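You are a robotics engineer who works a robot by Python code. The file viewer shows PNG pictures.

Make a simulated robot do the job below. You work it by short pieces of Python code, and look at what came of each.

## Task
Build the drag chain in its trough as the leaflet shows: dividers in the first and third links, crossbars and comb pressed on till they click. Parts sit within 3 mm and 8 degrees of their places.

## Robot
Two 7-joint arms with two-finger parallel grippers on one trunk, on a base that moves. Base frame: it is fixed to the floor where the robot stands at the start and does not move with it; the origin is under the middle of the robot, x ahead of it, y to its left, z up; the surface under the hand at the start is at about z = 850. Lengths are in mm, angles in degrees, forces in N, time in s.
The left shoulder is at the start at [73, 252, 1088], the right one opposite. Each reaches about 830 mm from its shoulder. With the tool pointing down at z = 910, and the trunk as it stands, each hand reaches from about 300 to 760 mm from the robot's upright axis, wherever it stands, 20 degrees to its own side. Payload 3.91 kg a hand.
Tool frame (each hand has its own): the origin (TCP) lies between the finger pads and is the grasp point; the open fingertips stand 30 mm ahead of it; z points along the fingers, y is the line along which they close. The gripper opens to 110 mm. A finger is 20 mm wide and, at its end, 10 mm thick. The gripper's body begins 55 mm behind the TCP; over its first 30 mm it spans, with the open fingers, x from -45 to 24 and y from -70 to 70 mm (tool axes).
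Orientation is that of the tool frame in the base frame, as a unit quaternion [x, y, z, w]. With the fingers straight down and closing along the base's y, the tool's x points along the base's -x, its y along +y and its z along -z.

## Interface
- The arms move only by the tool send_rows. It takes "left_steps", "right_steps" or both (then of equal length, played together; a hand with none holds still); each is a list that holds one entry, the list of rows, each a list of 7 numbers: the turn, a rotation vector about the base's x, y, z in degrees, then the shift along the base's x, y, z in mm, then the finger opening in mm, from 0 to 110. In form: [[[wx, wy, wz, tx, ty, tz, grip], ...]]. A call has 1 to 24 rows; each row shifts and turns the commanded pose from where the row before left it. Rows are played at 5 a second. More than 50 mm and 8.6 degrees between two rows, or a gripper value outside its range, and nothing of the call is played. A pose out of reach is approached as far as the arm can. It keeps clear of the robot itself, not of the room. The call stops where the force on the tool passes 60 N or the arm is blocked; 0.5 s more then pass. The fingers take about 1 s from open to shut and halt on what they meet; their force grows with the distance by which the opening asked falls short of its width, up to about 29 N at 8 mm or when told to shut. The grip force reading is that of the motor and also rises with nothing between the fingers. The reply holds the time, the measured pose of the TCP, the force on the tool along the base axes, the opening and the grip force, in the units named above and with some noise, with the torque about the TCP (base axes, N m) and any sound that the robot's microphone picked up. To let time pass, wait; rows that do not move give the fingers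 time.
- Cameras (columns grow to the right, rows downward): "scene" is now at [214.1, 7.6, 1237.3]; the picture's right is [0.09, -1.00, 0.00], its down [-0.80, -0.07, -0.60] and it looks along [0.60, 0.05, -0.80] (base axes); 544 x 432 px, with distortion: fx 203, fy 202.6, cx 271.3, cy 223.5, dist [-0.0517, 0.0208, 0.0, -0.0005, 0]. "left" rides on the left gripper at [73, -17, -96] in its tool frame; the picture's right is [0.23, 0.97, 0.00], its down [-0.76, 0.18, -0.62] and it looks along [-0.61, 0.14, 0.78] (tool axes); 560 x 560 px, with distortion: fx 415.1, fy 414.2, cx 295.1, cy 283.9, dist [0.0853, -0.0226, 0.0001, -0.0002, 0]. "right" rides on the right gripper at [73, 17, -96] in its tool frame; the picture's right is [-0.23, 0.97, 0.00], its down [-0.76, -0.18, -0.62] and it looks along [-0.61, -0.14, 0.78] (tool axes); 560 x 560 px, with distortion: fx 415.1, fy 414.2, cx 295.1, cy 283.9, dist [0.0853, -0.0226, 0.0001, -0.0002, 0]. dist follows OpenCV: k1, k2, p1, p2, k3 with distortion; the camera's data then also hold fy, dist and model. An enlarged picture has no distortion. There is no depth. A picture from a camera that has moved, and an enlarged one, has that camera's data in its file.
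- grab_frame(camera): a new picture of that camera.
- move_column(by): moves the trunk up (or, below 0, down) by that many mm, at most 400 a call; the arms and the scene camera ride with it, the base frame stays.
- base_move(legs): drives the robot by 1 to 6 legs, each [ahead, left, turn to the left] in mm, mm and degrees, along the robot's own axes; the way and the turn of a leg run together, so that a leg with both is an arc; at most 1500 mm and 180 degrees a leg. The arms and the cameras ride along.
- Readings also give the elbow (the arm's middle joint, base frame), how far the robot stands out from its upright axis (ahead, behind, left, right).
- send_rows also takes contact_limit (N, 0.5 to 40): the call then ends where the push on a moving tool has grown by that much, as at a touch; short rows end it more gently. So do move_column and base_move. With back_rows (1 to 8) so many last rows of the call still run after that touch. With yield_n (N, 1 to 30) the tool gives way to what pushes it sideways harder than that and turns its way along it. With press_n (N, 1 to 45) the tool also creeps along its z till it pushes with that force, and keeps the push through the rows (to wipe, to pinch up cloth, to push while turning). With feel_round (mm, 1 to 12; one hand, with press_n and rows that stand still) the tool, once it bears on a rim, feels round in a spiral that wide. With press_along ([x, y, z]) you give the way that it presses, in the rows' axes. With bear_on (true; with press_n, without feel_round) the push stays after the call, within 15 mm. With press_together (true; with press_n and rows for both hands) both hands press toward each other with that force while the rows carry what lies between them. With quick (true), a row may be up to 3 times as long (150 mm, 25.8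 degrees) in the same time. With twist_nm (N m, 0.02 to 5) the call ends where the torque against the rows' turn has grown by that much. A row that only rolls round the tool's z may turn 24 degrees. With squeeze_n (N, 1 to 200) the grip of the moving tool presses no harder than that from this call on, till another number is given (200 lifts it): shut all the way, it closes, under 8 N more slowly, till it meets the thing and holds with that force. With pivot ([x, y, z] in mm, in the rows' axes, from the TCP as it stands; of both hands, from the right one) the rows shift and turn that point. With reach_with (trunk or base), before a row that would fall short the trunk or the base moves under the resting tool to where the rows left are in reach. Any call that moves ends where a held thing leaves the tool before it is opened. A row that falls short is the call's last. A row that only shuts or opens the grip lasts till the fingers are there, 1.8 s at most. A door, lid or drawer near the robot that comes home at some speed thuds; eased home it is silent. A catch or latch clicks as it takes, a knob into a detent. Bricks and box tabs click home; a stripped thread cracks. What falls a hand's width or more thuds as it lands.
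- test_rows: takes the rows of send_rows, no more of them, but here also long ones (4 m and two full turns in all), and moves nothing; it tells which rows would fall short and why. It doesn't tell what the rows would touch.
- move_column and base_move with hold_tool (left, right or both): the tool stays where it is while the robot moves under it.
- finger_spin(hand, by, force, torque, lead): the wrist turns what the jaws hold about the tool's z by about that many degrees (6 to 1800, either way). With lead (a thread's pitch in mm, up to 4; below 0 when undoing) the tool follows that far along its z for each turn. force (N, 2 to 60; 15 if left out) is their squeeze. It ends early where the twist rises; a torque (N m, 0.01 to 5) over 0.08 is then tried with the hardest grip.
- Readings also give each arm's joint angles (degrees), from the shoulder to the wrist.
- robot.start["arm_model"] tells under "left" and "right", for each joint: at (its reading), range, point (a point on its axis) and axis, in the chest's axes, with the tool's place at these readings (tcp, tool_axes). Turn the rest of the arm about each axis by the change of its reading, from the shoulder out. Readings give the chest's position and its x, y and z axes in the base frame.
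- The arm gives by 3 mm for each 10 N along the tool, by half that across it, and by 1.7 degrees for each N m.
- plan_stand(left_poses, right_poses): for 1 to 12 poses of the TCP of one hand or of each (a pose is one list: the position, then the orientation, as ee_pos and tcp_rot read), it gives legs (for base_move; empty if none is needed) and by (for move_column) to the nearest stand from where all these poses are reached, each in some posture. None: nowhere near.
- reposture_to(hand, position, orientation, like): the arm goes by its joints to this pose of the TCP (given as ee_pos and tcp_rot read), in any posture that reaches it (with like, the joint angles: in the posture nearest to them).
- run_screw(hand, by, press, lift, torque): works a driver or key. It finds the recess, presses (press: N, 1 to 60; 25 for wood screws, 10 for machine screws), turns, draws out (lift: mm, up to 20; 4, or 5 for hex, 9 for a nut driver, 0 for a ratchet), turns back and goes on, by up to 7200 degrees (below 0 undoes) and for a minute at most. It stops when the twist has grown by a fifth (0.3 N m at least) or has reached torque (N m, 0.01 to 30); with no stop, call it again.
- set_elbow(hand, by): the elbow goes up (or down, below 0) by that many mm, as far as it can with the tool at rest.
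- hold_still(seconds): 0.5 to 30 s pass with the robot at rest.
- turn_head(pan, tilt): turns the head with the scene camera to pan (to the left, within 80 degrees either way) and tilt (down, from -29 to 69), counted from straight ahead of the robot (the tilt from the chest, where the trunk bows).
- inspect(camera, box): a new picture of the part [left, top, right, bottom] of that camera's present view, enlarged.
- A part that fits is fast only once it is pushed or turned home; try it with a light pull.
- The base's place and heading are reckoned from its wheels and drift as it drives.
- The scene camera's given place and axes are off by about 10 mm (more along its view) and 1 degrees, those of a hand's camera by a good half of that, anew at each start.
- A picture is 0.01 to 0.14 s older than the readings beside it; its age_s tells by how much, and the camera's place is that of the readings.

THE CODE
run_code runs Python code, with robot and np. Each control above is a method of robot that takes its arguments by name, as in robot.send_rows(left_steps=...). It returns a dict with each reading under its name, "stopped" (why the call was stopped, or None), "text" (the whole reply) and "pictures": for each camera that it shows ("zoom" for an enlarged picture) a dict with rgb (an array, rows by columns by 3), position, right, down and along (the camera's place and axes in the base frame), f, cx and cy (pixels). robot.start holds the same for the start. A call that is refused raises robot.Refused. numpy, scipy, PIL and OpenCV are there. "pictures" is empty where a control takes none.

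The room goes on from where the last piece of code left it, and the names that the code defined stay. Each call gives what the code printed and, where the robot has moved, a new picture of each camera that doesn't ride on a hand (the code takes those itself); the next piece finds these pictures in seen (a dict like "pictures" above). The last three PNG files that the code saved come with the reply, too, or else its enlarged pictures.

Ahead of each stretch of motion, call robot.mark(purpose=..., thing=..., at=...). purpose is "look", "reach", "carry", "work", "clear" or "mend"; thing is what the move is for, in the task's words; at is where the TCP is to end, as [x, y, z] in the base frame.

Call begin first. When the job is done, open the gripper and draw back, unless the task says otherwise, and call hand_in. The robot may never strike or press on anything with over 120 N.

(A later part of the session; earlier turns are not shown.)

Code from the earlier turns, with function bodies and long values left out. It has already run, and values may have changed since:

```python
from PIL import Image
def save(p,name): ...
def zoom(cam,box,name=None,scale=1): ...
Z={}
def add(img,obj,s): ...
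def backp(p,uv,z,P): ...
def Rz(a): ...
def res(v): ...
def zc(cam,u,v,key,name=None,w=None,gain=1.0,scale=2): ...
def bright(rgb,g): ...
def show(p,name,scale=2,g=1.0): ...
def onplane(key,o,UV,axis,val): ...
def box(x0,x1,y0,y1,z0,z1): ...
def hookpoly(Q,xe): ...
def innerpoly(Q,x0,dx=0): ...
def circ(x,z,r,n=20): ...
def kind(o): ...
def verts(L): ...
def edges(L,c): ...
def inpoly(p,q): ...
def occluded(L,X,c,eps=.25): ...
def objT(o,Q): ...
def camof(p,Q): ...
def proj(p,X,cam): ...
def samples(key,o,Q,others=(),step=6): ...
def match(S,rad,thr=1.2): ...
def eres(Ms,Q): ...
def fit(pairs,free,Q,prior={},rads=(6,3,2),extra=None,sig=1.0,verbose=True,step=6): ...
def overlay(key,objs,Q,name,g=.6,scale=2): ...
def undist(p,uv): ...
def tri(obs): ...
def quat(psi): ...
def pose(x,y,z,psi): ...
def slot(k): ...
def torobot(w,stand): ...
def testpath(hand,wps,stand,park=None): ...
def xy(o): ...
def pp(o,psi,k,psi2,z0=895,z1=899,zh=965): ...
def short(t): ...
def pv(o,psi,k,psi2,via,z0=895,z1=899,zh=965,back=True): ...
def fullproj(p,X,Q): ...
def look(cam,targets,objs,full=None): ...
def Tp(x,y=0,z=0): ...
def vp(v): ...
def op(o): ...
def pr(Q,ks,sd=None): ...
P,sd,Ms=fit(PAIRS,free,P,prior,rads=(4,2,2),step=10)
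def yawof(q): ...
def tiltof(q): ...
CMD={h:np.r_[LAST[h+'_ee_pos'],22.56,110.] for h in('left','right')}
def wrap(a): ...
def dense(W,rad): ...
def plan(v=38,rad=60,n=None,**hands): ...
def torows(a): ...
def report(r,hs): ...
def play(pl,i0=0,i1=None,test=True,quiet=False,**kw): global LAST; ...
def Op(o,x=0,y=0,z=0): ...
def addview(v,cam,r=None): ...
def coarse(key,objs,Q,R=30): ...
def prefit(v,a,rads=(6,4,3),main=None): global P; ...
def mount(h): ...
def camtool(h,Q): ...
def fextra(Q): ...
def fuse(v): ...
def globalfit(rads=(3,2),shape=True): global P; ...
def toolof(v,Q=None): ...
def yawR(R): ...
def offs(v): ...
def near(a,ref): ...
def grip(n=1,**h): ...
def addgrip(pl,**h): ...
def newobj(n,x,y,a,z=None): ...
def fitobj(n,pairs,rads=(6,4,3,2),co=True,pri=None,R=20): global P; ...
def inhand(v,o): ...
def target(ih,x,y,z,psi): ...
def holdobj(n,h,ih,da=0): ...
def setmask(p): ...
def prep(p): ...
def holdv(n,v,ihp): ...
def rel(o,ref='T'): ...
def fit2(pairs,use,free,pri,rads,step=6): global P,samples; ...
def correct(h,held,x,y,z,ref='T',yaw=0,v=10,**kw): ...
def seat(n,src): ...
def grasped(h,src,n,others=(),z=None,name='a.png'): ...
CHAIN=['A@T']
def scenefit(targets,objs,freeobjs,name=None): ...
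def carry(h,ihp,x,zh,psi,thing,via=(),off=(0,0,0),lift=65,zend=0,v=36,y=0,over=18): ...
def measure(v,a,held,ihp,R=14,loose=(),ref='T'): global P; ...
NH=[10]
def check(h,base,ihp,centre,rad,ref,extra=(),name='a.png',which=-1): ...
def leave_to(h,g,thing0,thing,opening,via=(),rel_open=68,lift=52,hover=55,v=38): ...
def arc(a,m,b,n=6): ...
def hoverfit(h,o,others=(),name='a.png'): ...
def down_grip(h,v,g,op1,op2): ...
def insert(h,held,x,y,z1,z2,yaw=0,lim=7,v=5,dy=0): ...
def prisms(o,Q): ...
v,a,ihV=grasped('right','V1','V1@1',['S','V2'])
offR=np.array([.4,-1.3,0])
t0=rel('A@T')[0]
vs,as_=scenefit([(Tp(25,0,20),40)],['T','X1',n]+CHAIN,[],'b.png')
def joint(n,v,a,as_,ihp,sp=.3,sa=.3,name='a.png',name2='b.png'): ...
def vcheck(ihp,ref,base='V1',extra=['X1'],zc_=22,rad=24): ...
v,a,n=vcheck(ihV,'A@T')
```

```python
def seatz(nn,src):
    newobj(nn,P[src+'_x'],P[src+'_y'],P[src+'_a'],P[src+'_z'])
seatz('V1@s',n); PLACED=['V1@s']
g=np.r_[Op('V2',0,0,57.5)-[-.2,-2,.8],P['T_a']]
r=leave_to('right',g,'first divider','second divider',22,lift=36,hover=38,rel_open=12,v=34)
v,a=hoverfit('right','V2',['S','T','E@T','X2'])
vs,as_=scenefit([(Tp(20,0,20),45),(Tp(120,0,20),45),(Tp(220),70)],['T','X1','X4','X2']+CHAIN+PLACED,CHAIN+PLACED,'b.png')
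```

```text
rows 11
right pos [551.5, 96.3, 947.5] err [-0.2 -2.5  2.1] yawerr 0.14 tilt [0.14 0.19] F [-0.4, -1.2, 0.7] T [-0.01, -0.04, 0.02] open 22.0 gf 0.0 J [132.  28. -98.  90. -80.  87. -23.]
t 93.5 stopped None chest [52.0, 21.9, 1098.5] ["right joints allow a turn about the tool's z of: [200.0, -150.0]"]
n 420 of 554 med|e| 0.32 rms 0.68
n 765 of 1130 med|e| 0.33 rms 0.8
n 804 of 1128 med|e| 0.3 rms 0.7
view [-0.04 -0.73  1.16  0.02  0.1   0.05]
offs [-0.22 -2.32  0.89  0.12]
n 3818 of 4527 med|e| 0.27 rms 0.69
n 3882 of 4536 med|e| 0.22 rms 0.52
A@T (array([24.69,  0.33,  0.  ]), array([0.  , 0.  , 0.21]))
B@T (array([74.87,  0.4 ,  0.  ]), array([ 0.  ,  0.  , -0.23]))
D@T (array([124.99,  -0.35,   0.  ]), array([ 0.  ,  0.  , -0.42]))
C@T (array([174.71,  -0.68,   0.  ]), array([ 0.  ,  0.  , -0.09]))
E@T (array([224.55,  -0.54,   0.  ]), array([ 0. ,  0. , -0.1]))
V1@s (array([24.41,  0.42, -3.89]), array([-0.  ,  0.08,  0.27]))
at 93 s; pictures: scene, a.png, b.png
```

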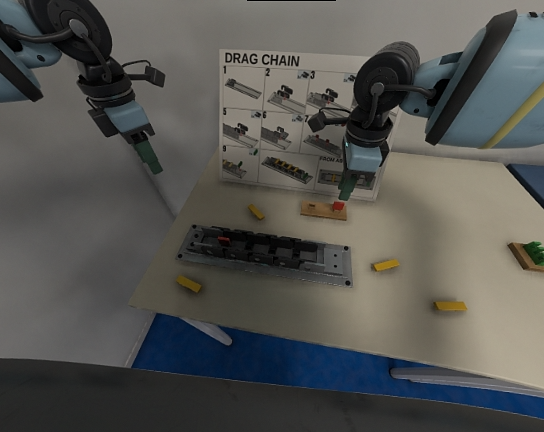

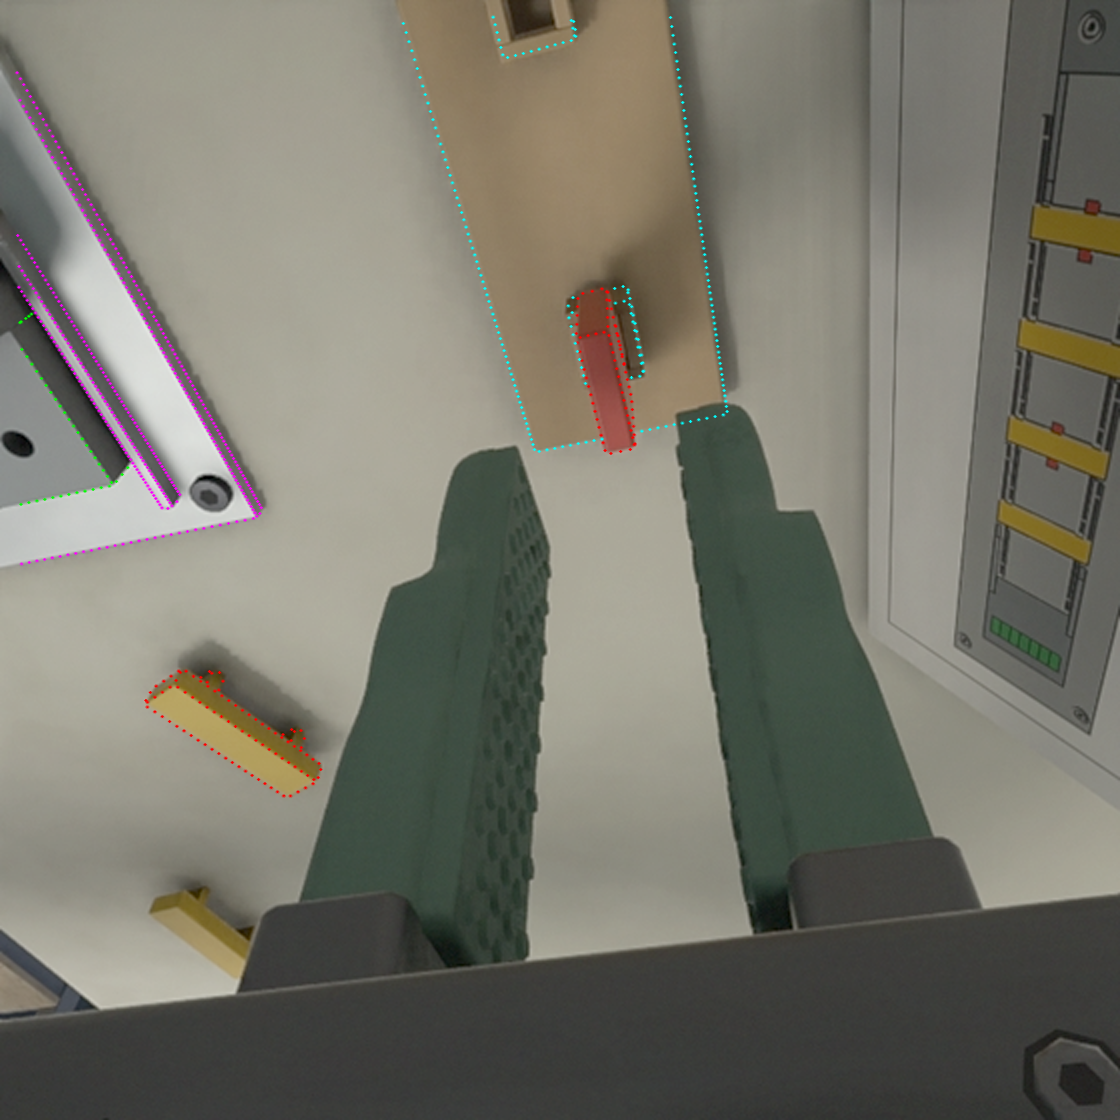

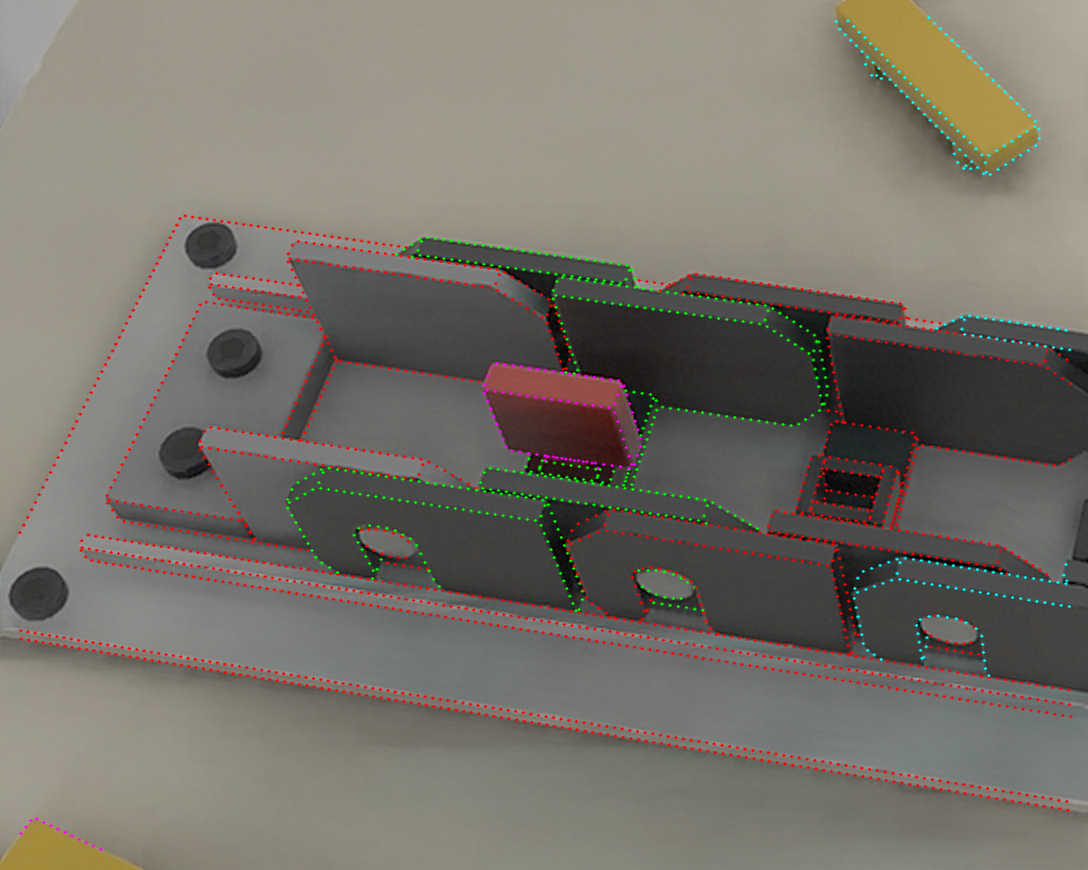

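```python
P['stz']=7.8
r=down_grip('right',v,np.r_[Op('V2',0,-.1,57.3),P['T_a']],22,0.8)
newobj('V2@1',P['V2_x'],P['V2_y'],P['T_a'],P['zt'])
v,a=look('right',['V2@1','all'],['V2@1','S','T','E@T','X2']); fuse(v)
fit2({k:x for k,x in list(a.items())[1:]},['S','T','E@T','X2'],vp(v),{k:(0,2 if '_t' in k else .12) for k in vp(v)},(6,4,3,2))
ih0=inhand(v,'V2@1'); print(ih0)
vs,as_=look('scene',['V2@1'],['S','V2@1']); fit2(as_,['S'],vp(vs),{k:(0,.7 if '_t' in k else .15) for k in vp(vs)},(5,3,2))
joint('V2@1',v,a,as_,(np.r_[ih0[0][0],.1,ih0[0][2]],np.array([-.1,0,-.1]))); ihV2=inhand(v,'V2@1')
```

```text
right pos [553.1, 97.4, 907.6] err [ 1.5 -1.7  0.5] yawerr 0.25 tilt [0.14 0.19] F [-0.8, -0.1, 0.1] T [-0.03, 0.01, -0.03] open 4.6 gf 29.3 J [ 130.   27. -101.   91.  -82.   83.  -23.]
t 95.4 stopped None chest [52.0, 21.2, 1097.6] ["right joints allow a turn about the tool's z of: [210.0, -150.0]"]
n 342 of 416 med|e| 0.4 rms 0.61
(array([  0.79,  -0.41, -57.97]), array([ 0.03, -0.18, -0.11]))
n 203 of 219 med|e| 0.16 rms 0.4
by grasp (array([259.6 , 140.21,  -3.63]), array([-0.13,  0.18,  0.01]))
n 214 of 606 med|e| 0.36 rms 0.84
joint (array([259.48, 140.17,  -3.64]), array([-0.17,  0.19, -0.09])) inhand (array([  0.67,   0.06, -57.98]), array([-0.14,  0.02, -0.2 ]))
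at 95 s; pictures: scene, a.png, b.png
```

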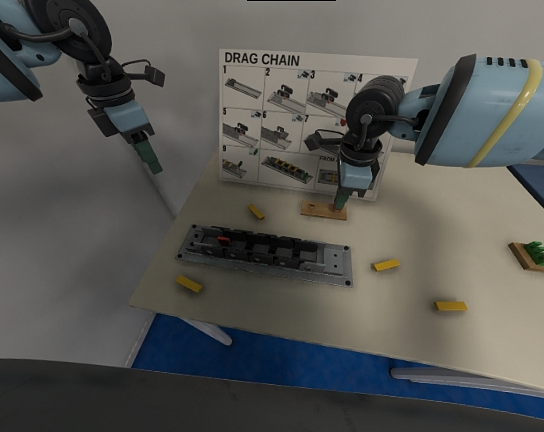

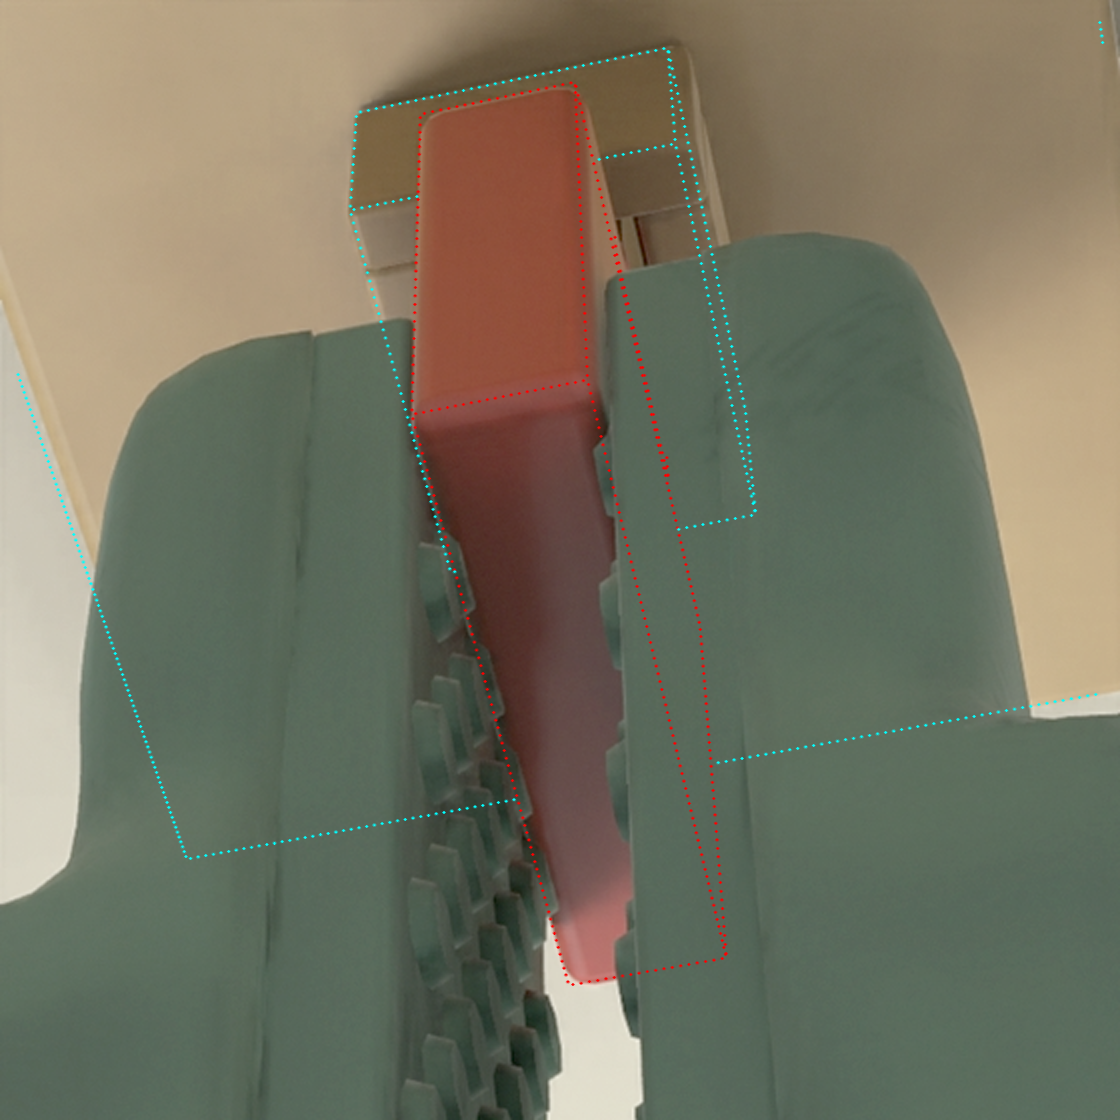

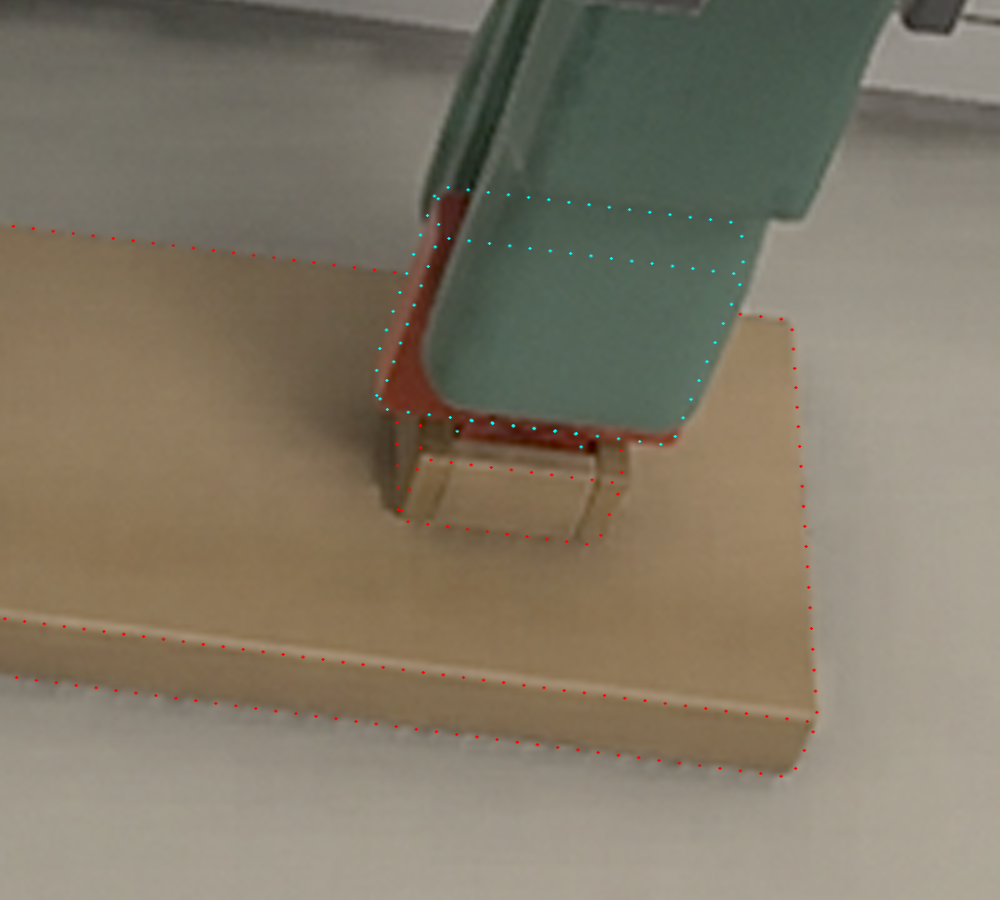

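```python
offR=np.array([.4,-1.8,1.0])
t0=rel('D@T')[0]
r=carry('right',ihV2,t0[0],10.5,P['T_a']-.2,'second divider',off=offR,y=t0[1],lift=55,zend=-3.9,over=42,v=30)
v,a,n=vcheck(ihV2,'D@T',base='V2')
```

```text
rows 12
right pos [377.8, 183.7, 921.6] err [ 1.1 -1.7 -0.2] yawerr 0.34 tilt [0.14 0.19] F [0.0, 0.2, 0.3] T [0.03, 0.0, 0.01] open 4.6 gf 29.4 J [133.  10. -98. 104. -80.  81.   7.]
t 98.2 stopped None chest [52.1, 21.6, 1097.8] ["right joints allow a turn about the tool's z of: [180.0, -180.0]"]
n 1069 of 1817 med|e| 0.49 rms 1.16
n 1889 of 3041 med|e| 0.56 rms 1.18
n 1763 of 3039 med|e| 0.41 rms 0.75
view [-0.37 -0.46 -0.55 -0.23  0.09  0.08]
D@T (array([125.05,  -0.3 ,   0.  ]), array([ 0.  ,  0.  , -0.41]))
n 99 of 289 med|e| 0.39 rms 0.96
in hand (array([  0.18,   0.39, -57.25]), array([-0.11,  0.25,  0.98])) 
rel T (array([124.5 ,  -0.24,  11.09]), array([-0.21,  0.13,  1.08])) rel D@T (array([-0.55,  0.05, 11.09]), array([-0.21,  0.13,  1.49]))
offs [ 0.24 -1.72  0.86  0.3 ]
n 1271 of 1670 med|e| 0.25 rms 0.61
by grasp (array([124.99,  -0.57,  10.36]), array([-0.23, -0.11, -0.1 ]))
n 181 of 540 med|e| 0.49 rms 0.96
joint (array([124.84,  -0.4 ,  10.58]), array([-0.08, -0.09,  0.23])) inhand (array([  0.52,   0.24, -57.76]), array([0.01, 0.04, 0.13]))
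D@T (array([125.05,  -0.3 ,   0.  ]), array([ 0.  ,  0.  , -0.41]))
at 98 s; pictures: scene, a.png, b.png
```

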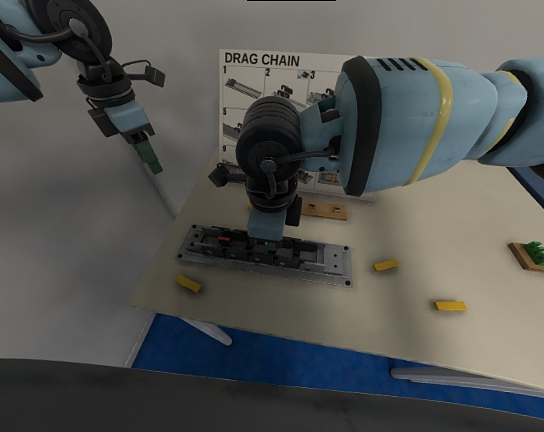

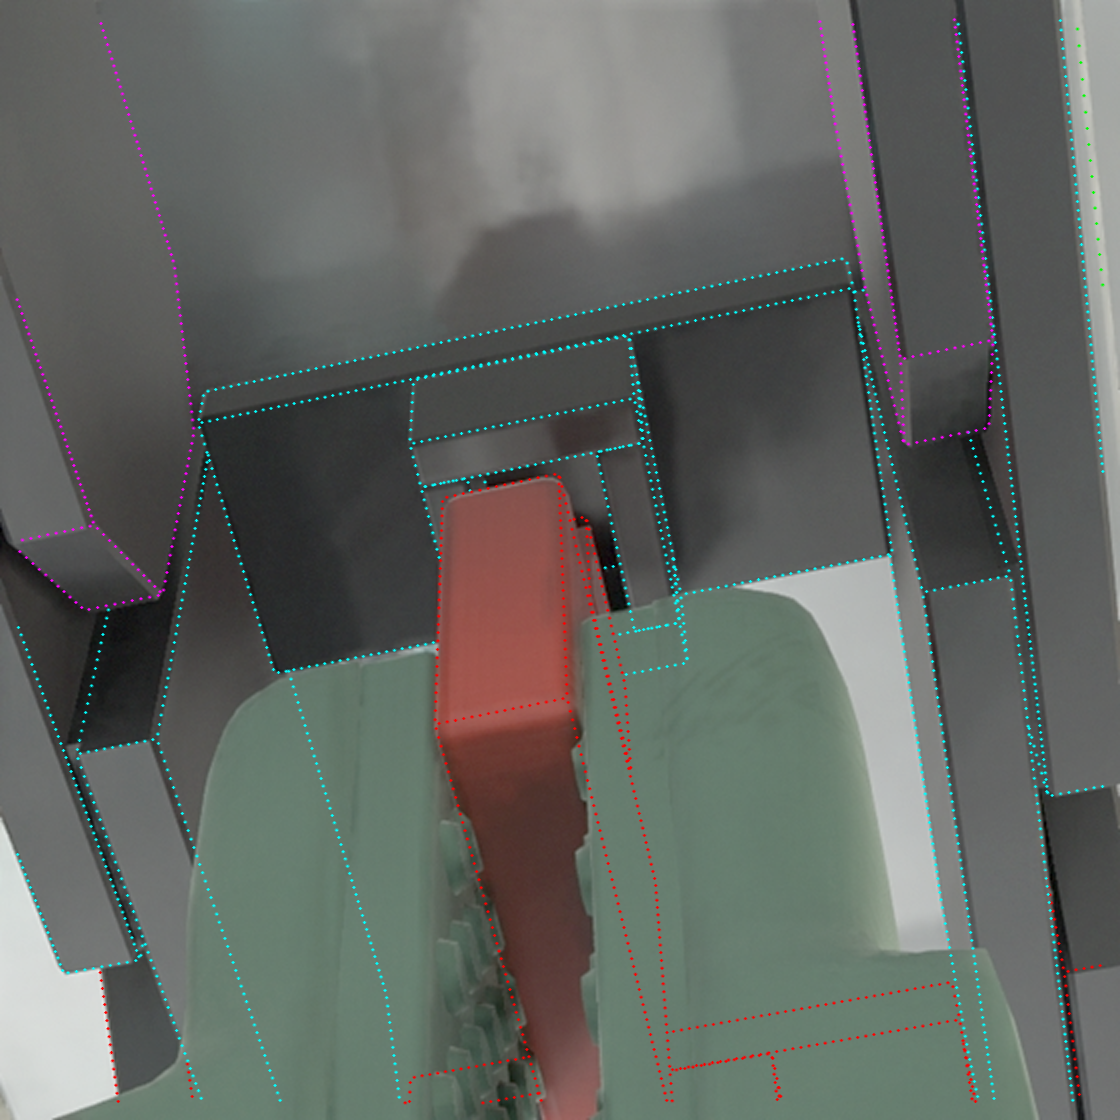

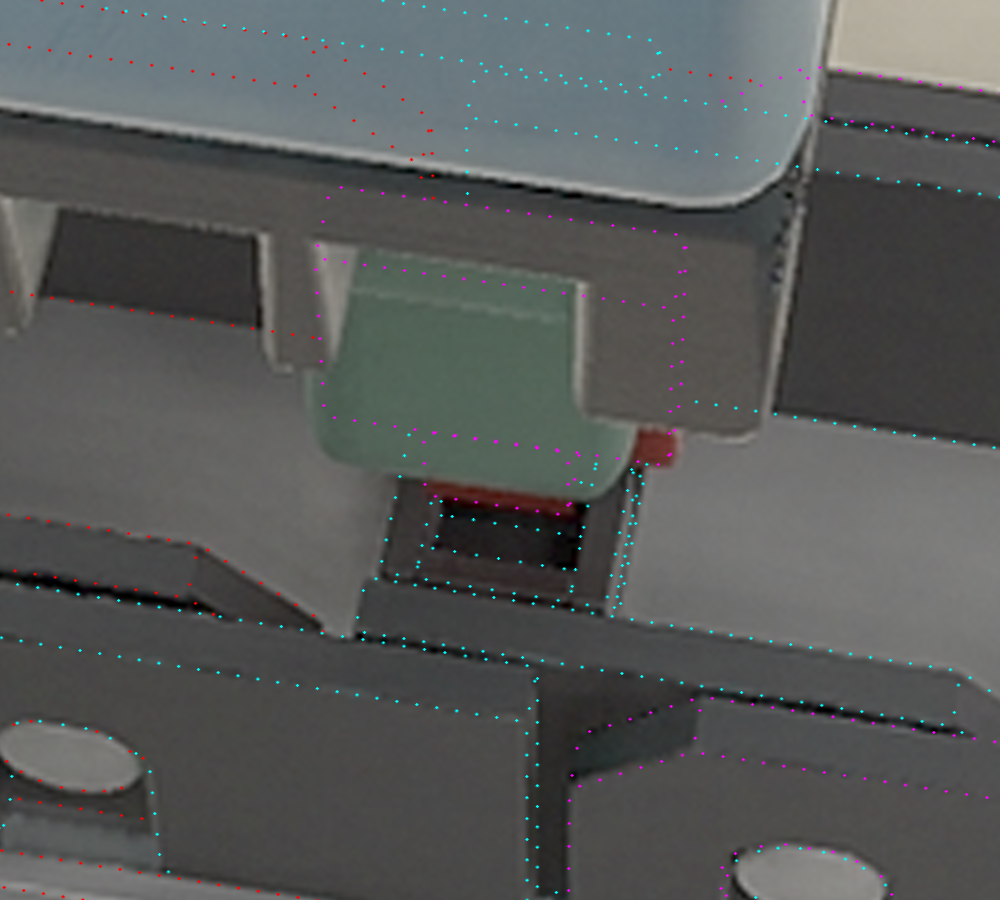

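```python
r=insert('right',n,125.0,-.25,7.3,-5.3,yaw=0,lim=6,v=3.5)
v,a,n=vcheck(ihV2,'D@T',base='V2')
```

```text
corr [ 0.19 -0.11 -3.28] -0.23
right pos [378.2, 182.8, 907.1] err [ 1.3 -2.5  1.2] yawerr 0.06 tilt [0.16 0.02] F [-0.7, -0.3, 4.4] T [0.0, 0.0, 0.0] open 4.6 gf 28.9 J [ 131.   10. -100.  104.  -81.   80.    8.]
t 99.8 stopped None chest [51.9, 21.5, 1097.8] ["right joints allow a turn about the tool's z of: [180.0, -180.0]"]
n 1010 of 1831 med|e| 0.43 rms 1.0
n 1712 of 3079 med|e| 0.46 rms 1.17
n 1618 of 3074 med|e| 0.38 rms 0.8
view [-0.22 -0.43 -0.91 -0.2   0.08  0.02]
D@T (array([125.16,  -0.28,   0.  ]), array([ 0.  ,  0.  , -0.35]))
n 80 of 264 med|e| 0.44 rms 0.86
in hand (array([  0.72,   0.16, -57.66]), array([-0.05, -0.68, -0.09])) 
rel T (array([125.28,  -0.15,  -3.63]), array([-0.1 , -0.76, -0.47])) rel D@T (array([ 0.13,  0.13, -3.63]), array([-0.09, -0.76, -0.13]))
offs [ 0.4  -1.8   2.43  0.05]
n 1267 of 1687 med|e| 0.25 rms 0.64
by grasp (array([125.23,  -0.25,  -3.95]), array([-0.19, -0.06, -0.58]))
n 136 of 485 med|e| 0.56 rms 1.0
joint (array([125.31,  -0.27,  -4.17]), array([-0.14, -0.13, -0.57])) inhand (array([  0.75,   0.04, -58.2 ]), array([-0.09, -0.05, -0.19]))
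D@T (array([125.16,  -0.28,   0.  ]), array([ 0.  ,  0.  , -0.35]))
at 100 s; pictures: scene, a.png, b.png
```

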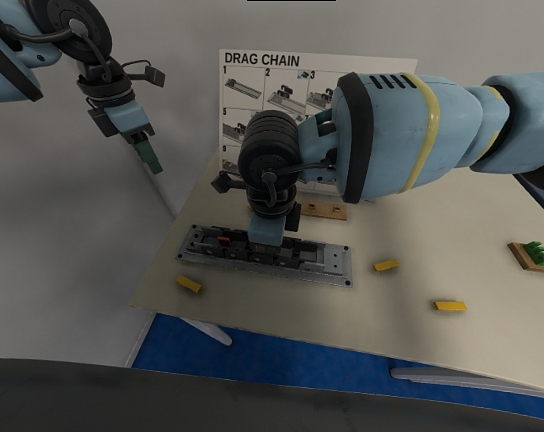

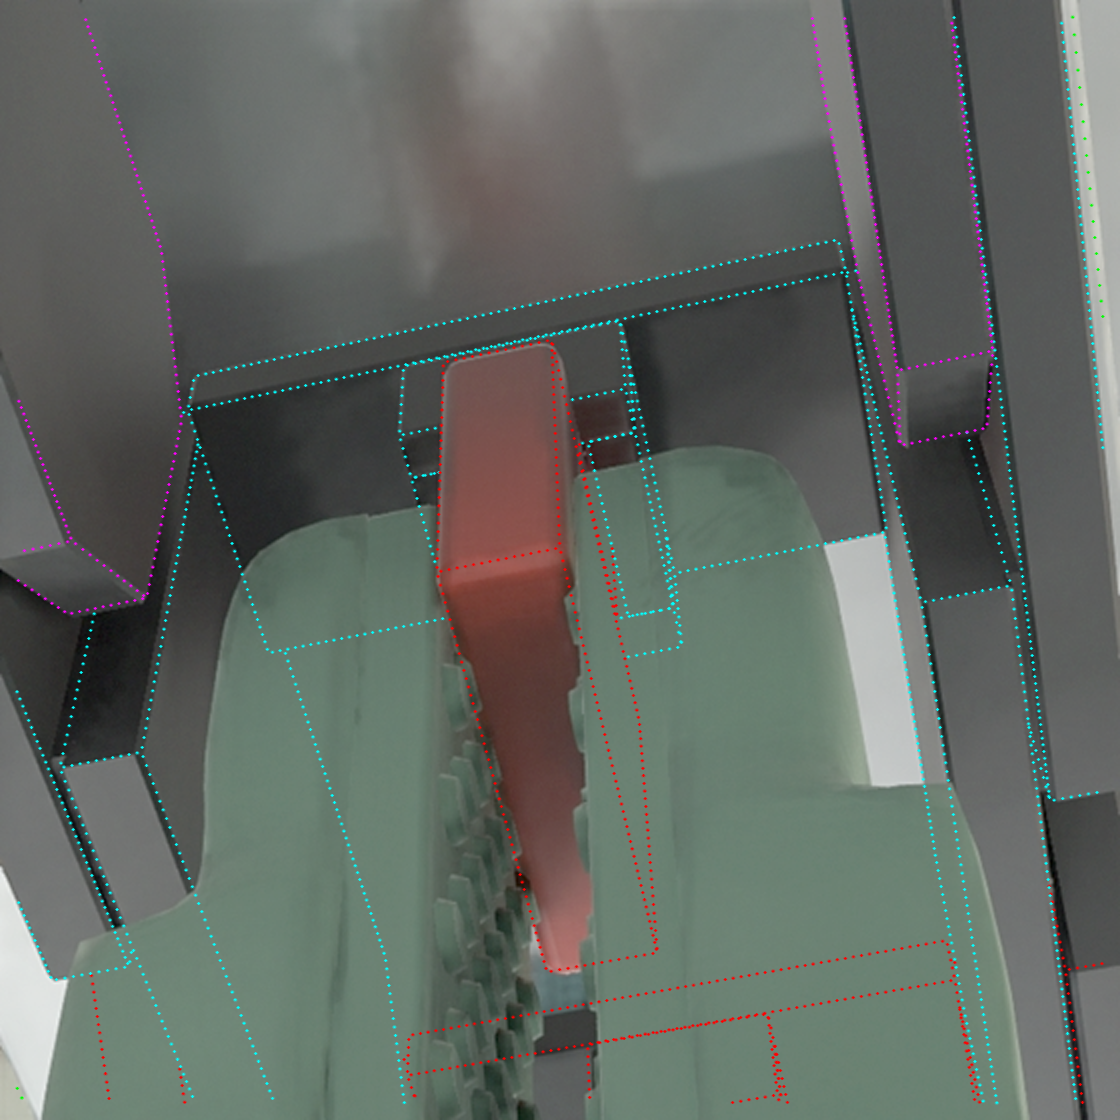

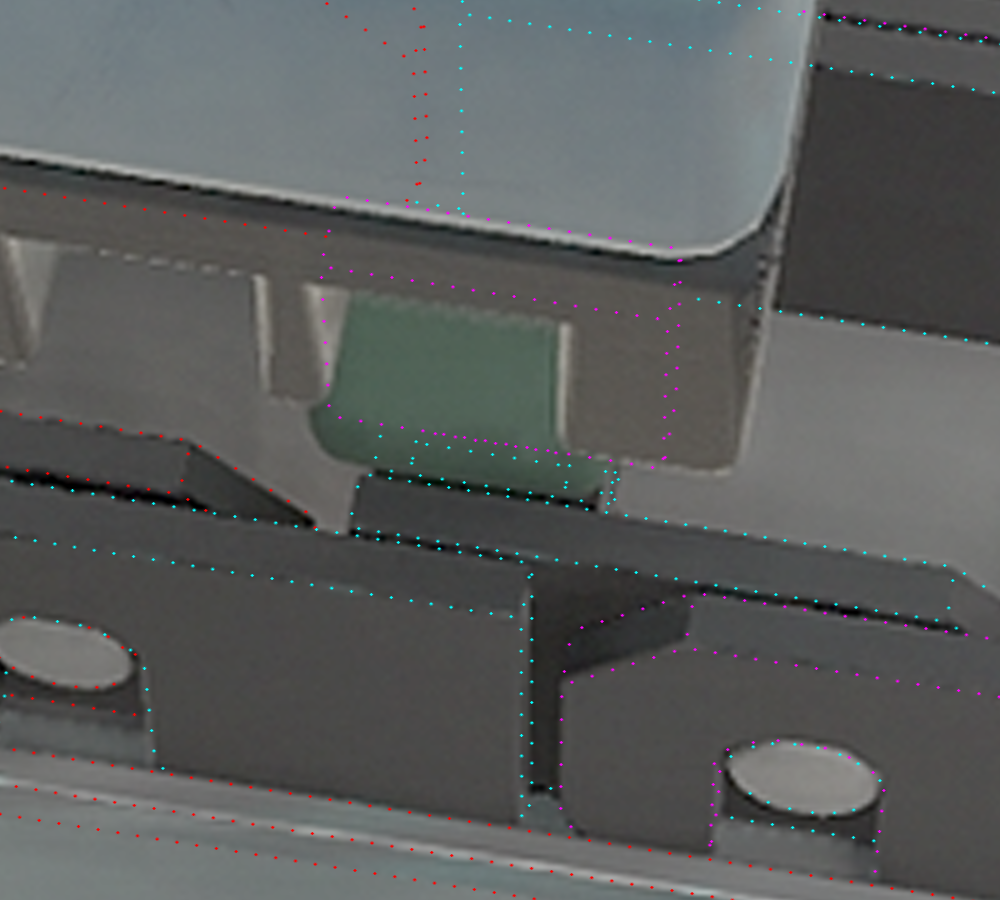

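```python
seatz('V2@s',n); PLACED.append('V2@s')
g=np.r_[Op('X2',0,0,37.5)-[.3,-1.8,.8],P['X2_a']-180]
robot.mark(purpose='clear',thing='second divider',at=[float(x) for x in CMD['right'][:3]+[0,0,38]])
play(grip(right=12),quiet=True); c=CMD['right'].copy()
robot.mark(purpose='reach',thing='crossbar for the third link',at=[float(x) for x in g[:3]])
pl=plan(v=34,rad=22,right=[c+[0,0,38,0,0],np.r_[g+[0,0,42,0],68]]); print(pl['right'].round(1))
r=play(pl)
v,a=hoverfit('right','X2',['T','X3'])
vs,as_=scenefit([(Tp(20,0,20),45),(Tp(120,0,20),45),(Tp(220),70)],['T','X1','X4']+CHAIN+PLACED,CHAIN+PLACED)
overlay(list(a)[0],['X2'],P,'b.png',g=.8)
vz,az=look('right',['X3'],['X3']); show(Z[list(az)[0]],'c.png',2,.8)
```

```text
[[ 376.9  185.3  905.9  -72.9   12. ]
 [ 376.9  185.3  917.3  -72.9   12. ]
 [ 378.3  181.4  939.4  -74.1   13. ]
 [ 387.4  156.1  942.   -81.8   19.5]
 [ 396.6  130.1  940.3  -89.6   26.1]
 [ 405.9  104.2  938.6  -97.4   32.8]
 [ 415.2   78.3  936.8 -105.3   39.4]
 [ 424.4   52.3  935.1 -113.1   46.1]
 [ 433.7   26.4  933.4 -121.    52.7]
 [ 443.     0.5  931.7 -128.8   59.4]
 [ 452.2  -25.4  929.9 -136.7   66. ]
 [ 455.   -33.2  929.4 -139.    68. ]]
right pos [455.6, -33.8, 929.6] err [ 0.6 -0.6  0.2] yawerr -0.13 tilt [-0.15  0.07] F [-0.2, -0.1, 1.6] T [-0.02, -0.06, 0.02] open 68.7 gf 0.2 J [ 140.   51. -106.  127.  -81.   82.   56.]
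t 103.6 stopped None chest [52.2, 21.7, 1097.5] ["right joints allow a turn about the tool's z of: [120.0, -220.0]"]
n 246 of 440 med|e| 0.34 rms 0.98
n 533 of 739 med|e| 0.48 rms 0.86
n 525 of 739 med|e| 0.41 rms 0.67
view [-0.03 -0.47  0.   -0.13 -0.01 -0.02]
offs [-0.12 -0.4   0.46 -0.16]
n 3861 of 4535 med|e| 0.37 rms 0.86
n 3894 of 4526 med|e| 0.23 rms 0.55
A@T (array([24.76,  0.32,  0.  ]), array([ 0.  ,  0.  , -0.01]))
B@T (array([74.47, -0.23,  0.  ]), array([ 0.  ,  0.  , -0.32]))
D@T (array([124.84,  -0.03,   0.  ]), array([ 0.  ,  0.  , -0.36]))
C@T (array([174.71,  -0.68,   0.  ]), array([ 0.  ,  0.  , -0.14]))
E@T (array([224.48,  -0.56,   0.  ]), array([ 0.  ,  0.  , -0.09]))
V1@s (array([24.42,  0.39, -3.91]), array([-0.03,  0.2 ,  0.21]))
V2@s (array([125.11,   0.04,  -3.91]), array([-0.07, -0.  , -0.57]))
at 104 s; pictures: scene, a.png, b.png, c.png
```

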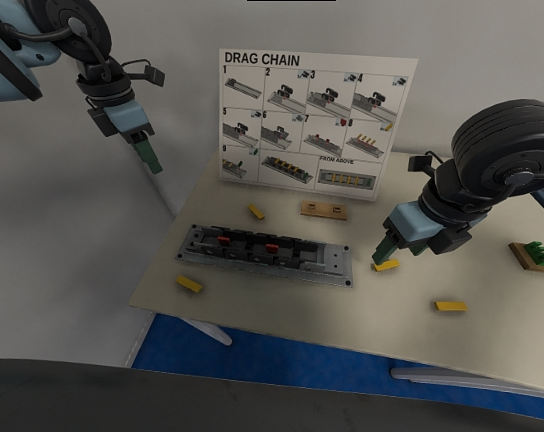

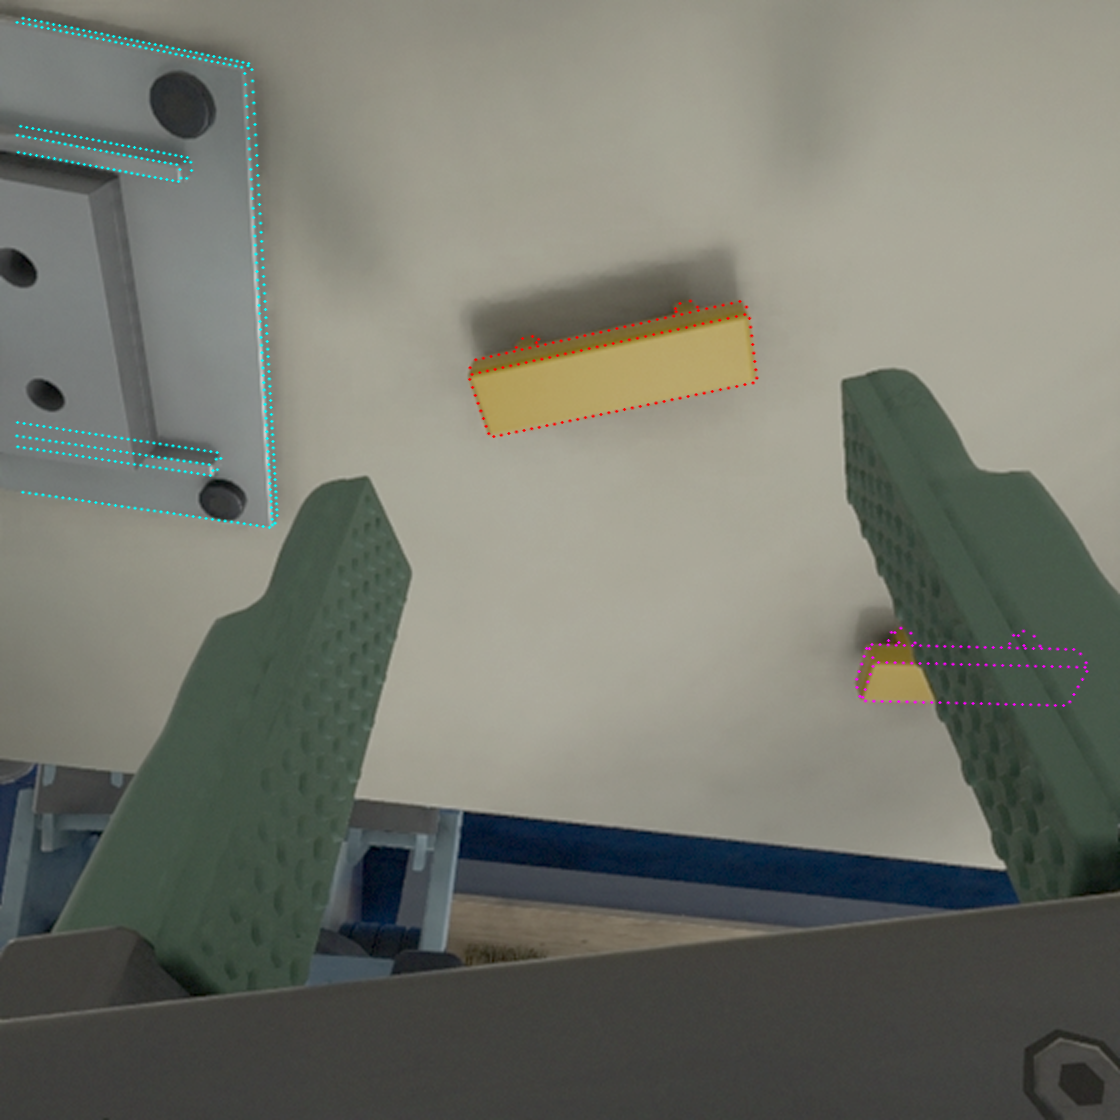

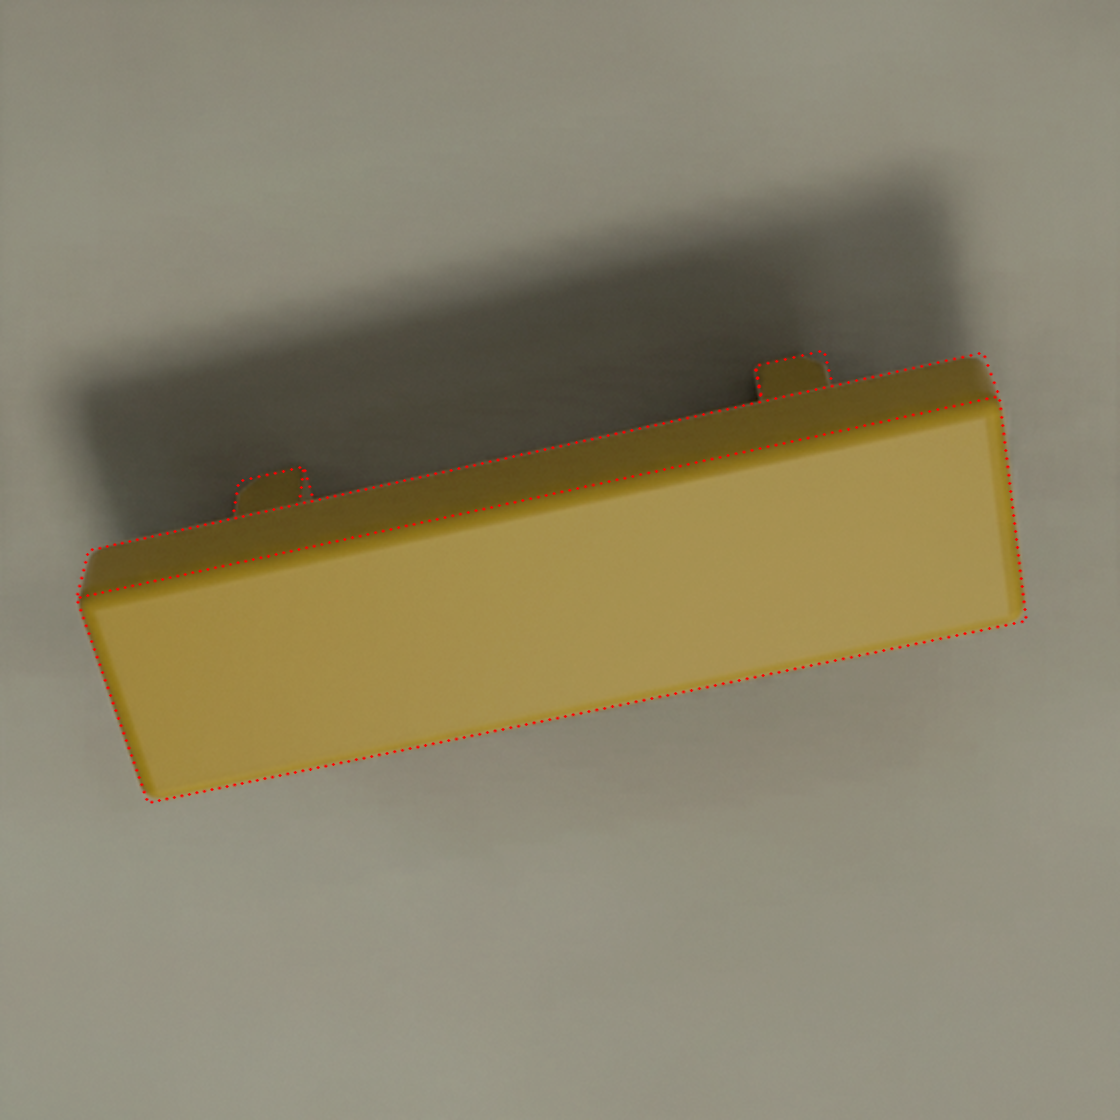

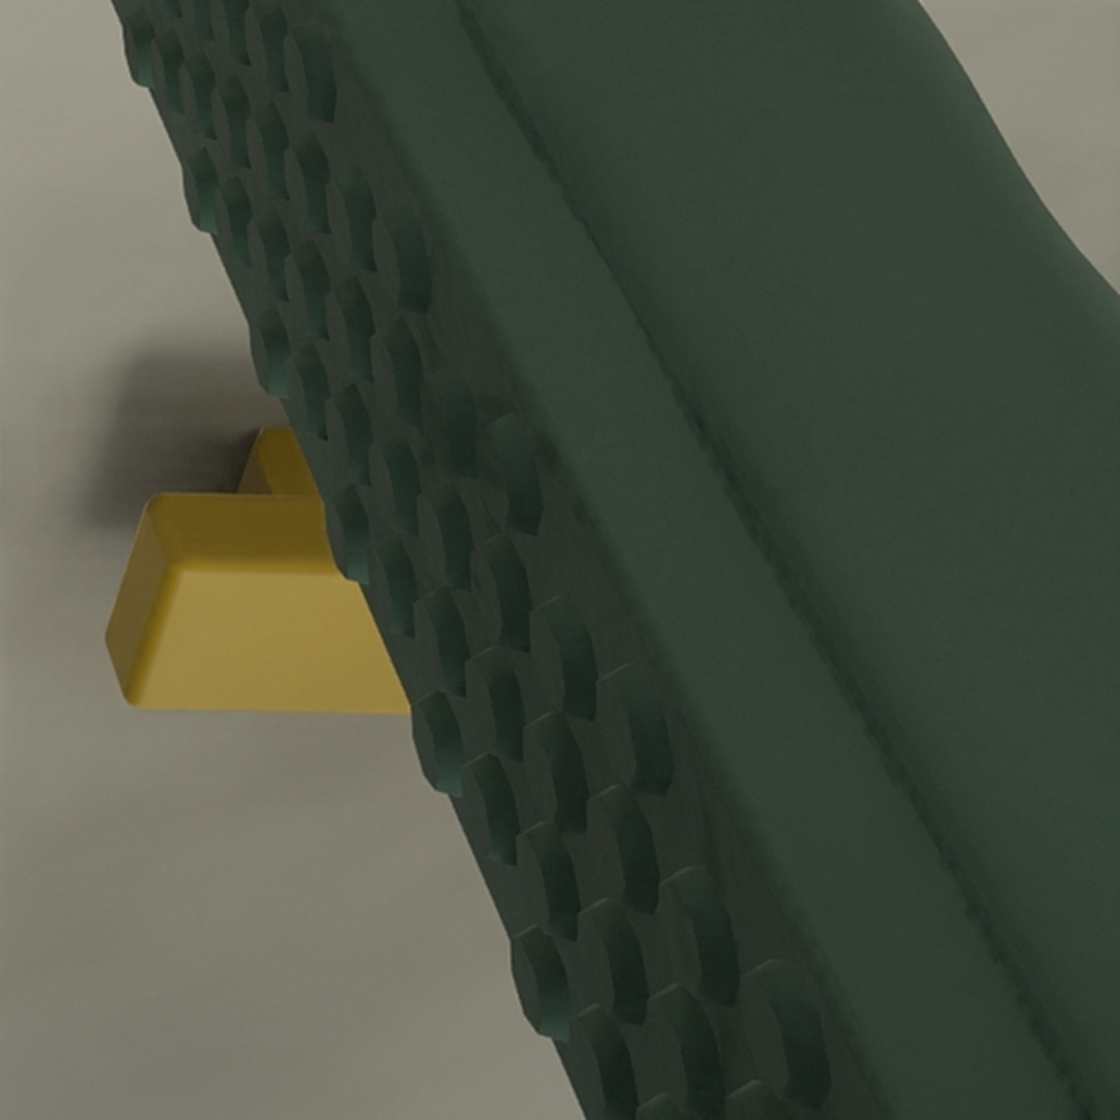

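```python
P['X2_a']-=180; P['X3_a']-=180; P['X1_a']+=180; P['X4_a']+=180
r=down_grip('right',v,np.r_[Op('X2',0,0,37.6),P['X2_a']],64,44)
def xgrasp(h,src,others,z=None):
    n=src+'@1'; newobj(n,P[src+'_x'],P[src+'_y'],P[src+'_a'],P['zt'])
    v,a=look(h,[n,'all'],[n]+others); fuse(v); k=list(a)[-1]
    pri={n+'_rx':(0,.3),n+'_ry':(0,.3)}
    fitobj(n,{k:[n]},rads=(6,4,3),pri=pri); fitobj(n,{kk:[n] for kk in a},rads=(5,3,2),co=False,pri=pri); overlay(list(a)[0],[n],P,'a.png',g=.8)
    print('offs',offs(v).round(2),'inhand',inhand(v,n))
    vs,as_=look('scene',[n],[n])
    if as_: overlay(list(as_)[0],[n],P,'b.png')
    return v,a,inhand(v,n)
v,a,ihX=xgrasp('right','X2',[])
```

```text
right pos [455.6, -35.9, 888.5] err [ 0.2 -1.3  0.6] yawerr 0.17 tilt [-0.19  0.17] F [-0.1, -0.7, 0.9] T [0.0, -0.01, 0.0] open 51.3 gf 28.9 J [ 135.   51. -108.  128.  -87.   79.   56.]
t 105.6 stopped None chest [52.2, 21.6, 1097.5] ["right joints allow a turn about the tool's z of: [110.0, -220.0]"]
n 107 of 109 med|e| 0.71 rms 1.06
X2@1_x=455.46(0.21) X2@1_y=-36.01(0.14) X2@1_a=-138.54(0.27) X2@1_z=849.56(0.33) X2@1_rx=0.07(0.29) X2@1_ry=0.25(0.29)
n 395 of 419 med|e| 0.28 rms 0.83
X2@1_x=455.67(0.07) X2@1_y=-35.95(0.04) X2@1_a=-138.52(0.14) X2@1_z=849.98(0.09) X2@1_rx=0.09(0.21) X2@1_ry=-0.06(0.16)
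offs [ 0.31 -1.15  1.04  0.22] inhand (array([  0.02,   0.09, -38.92]), array([0.09, 0.17, 0.1 ]))
at 106 s; pictures: scene, a.png, b.png
```

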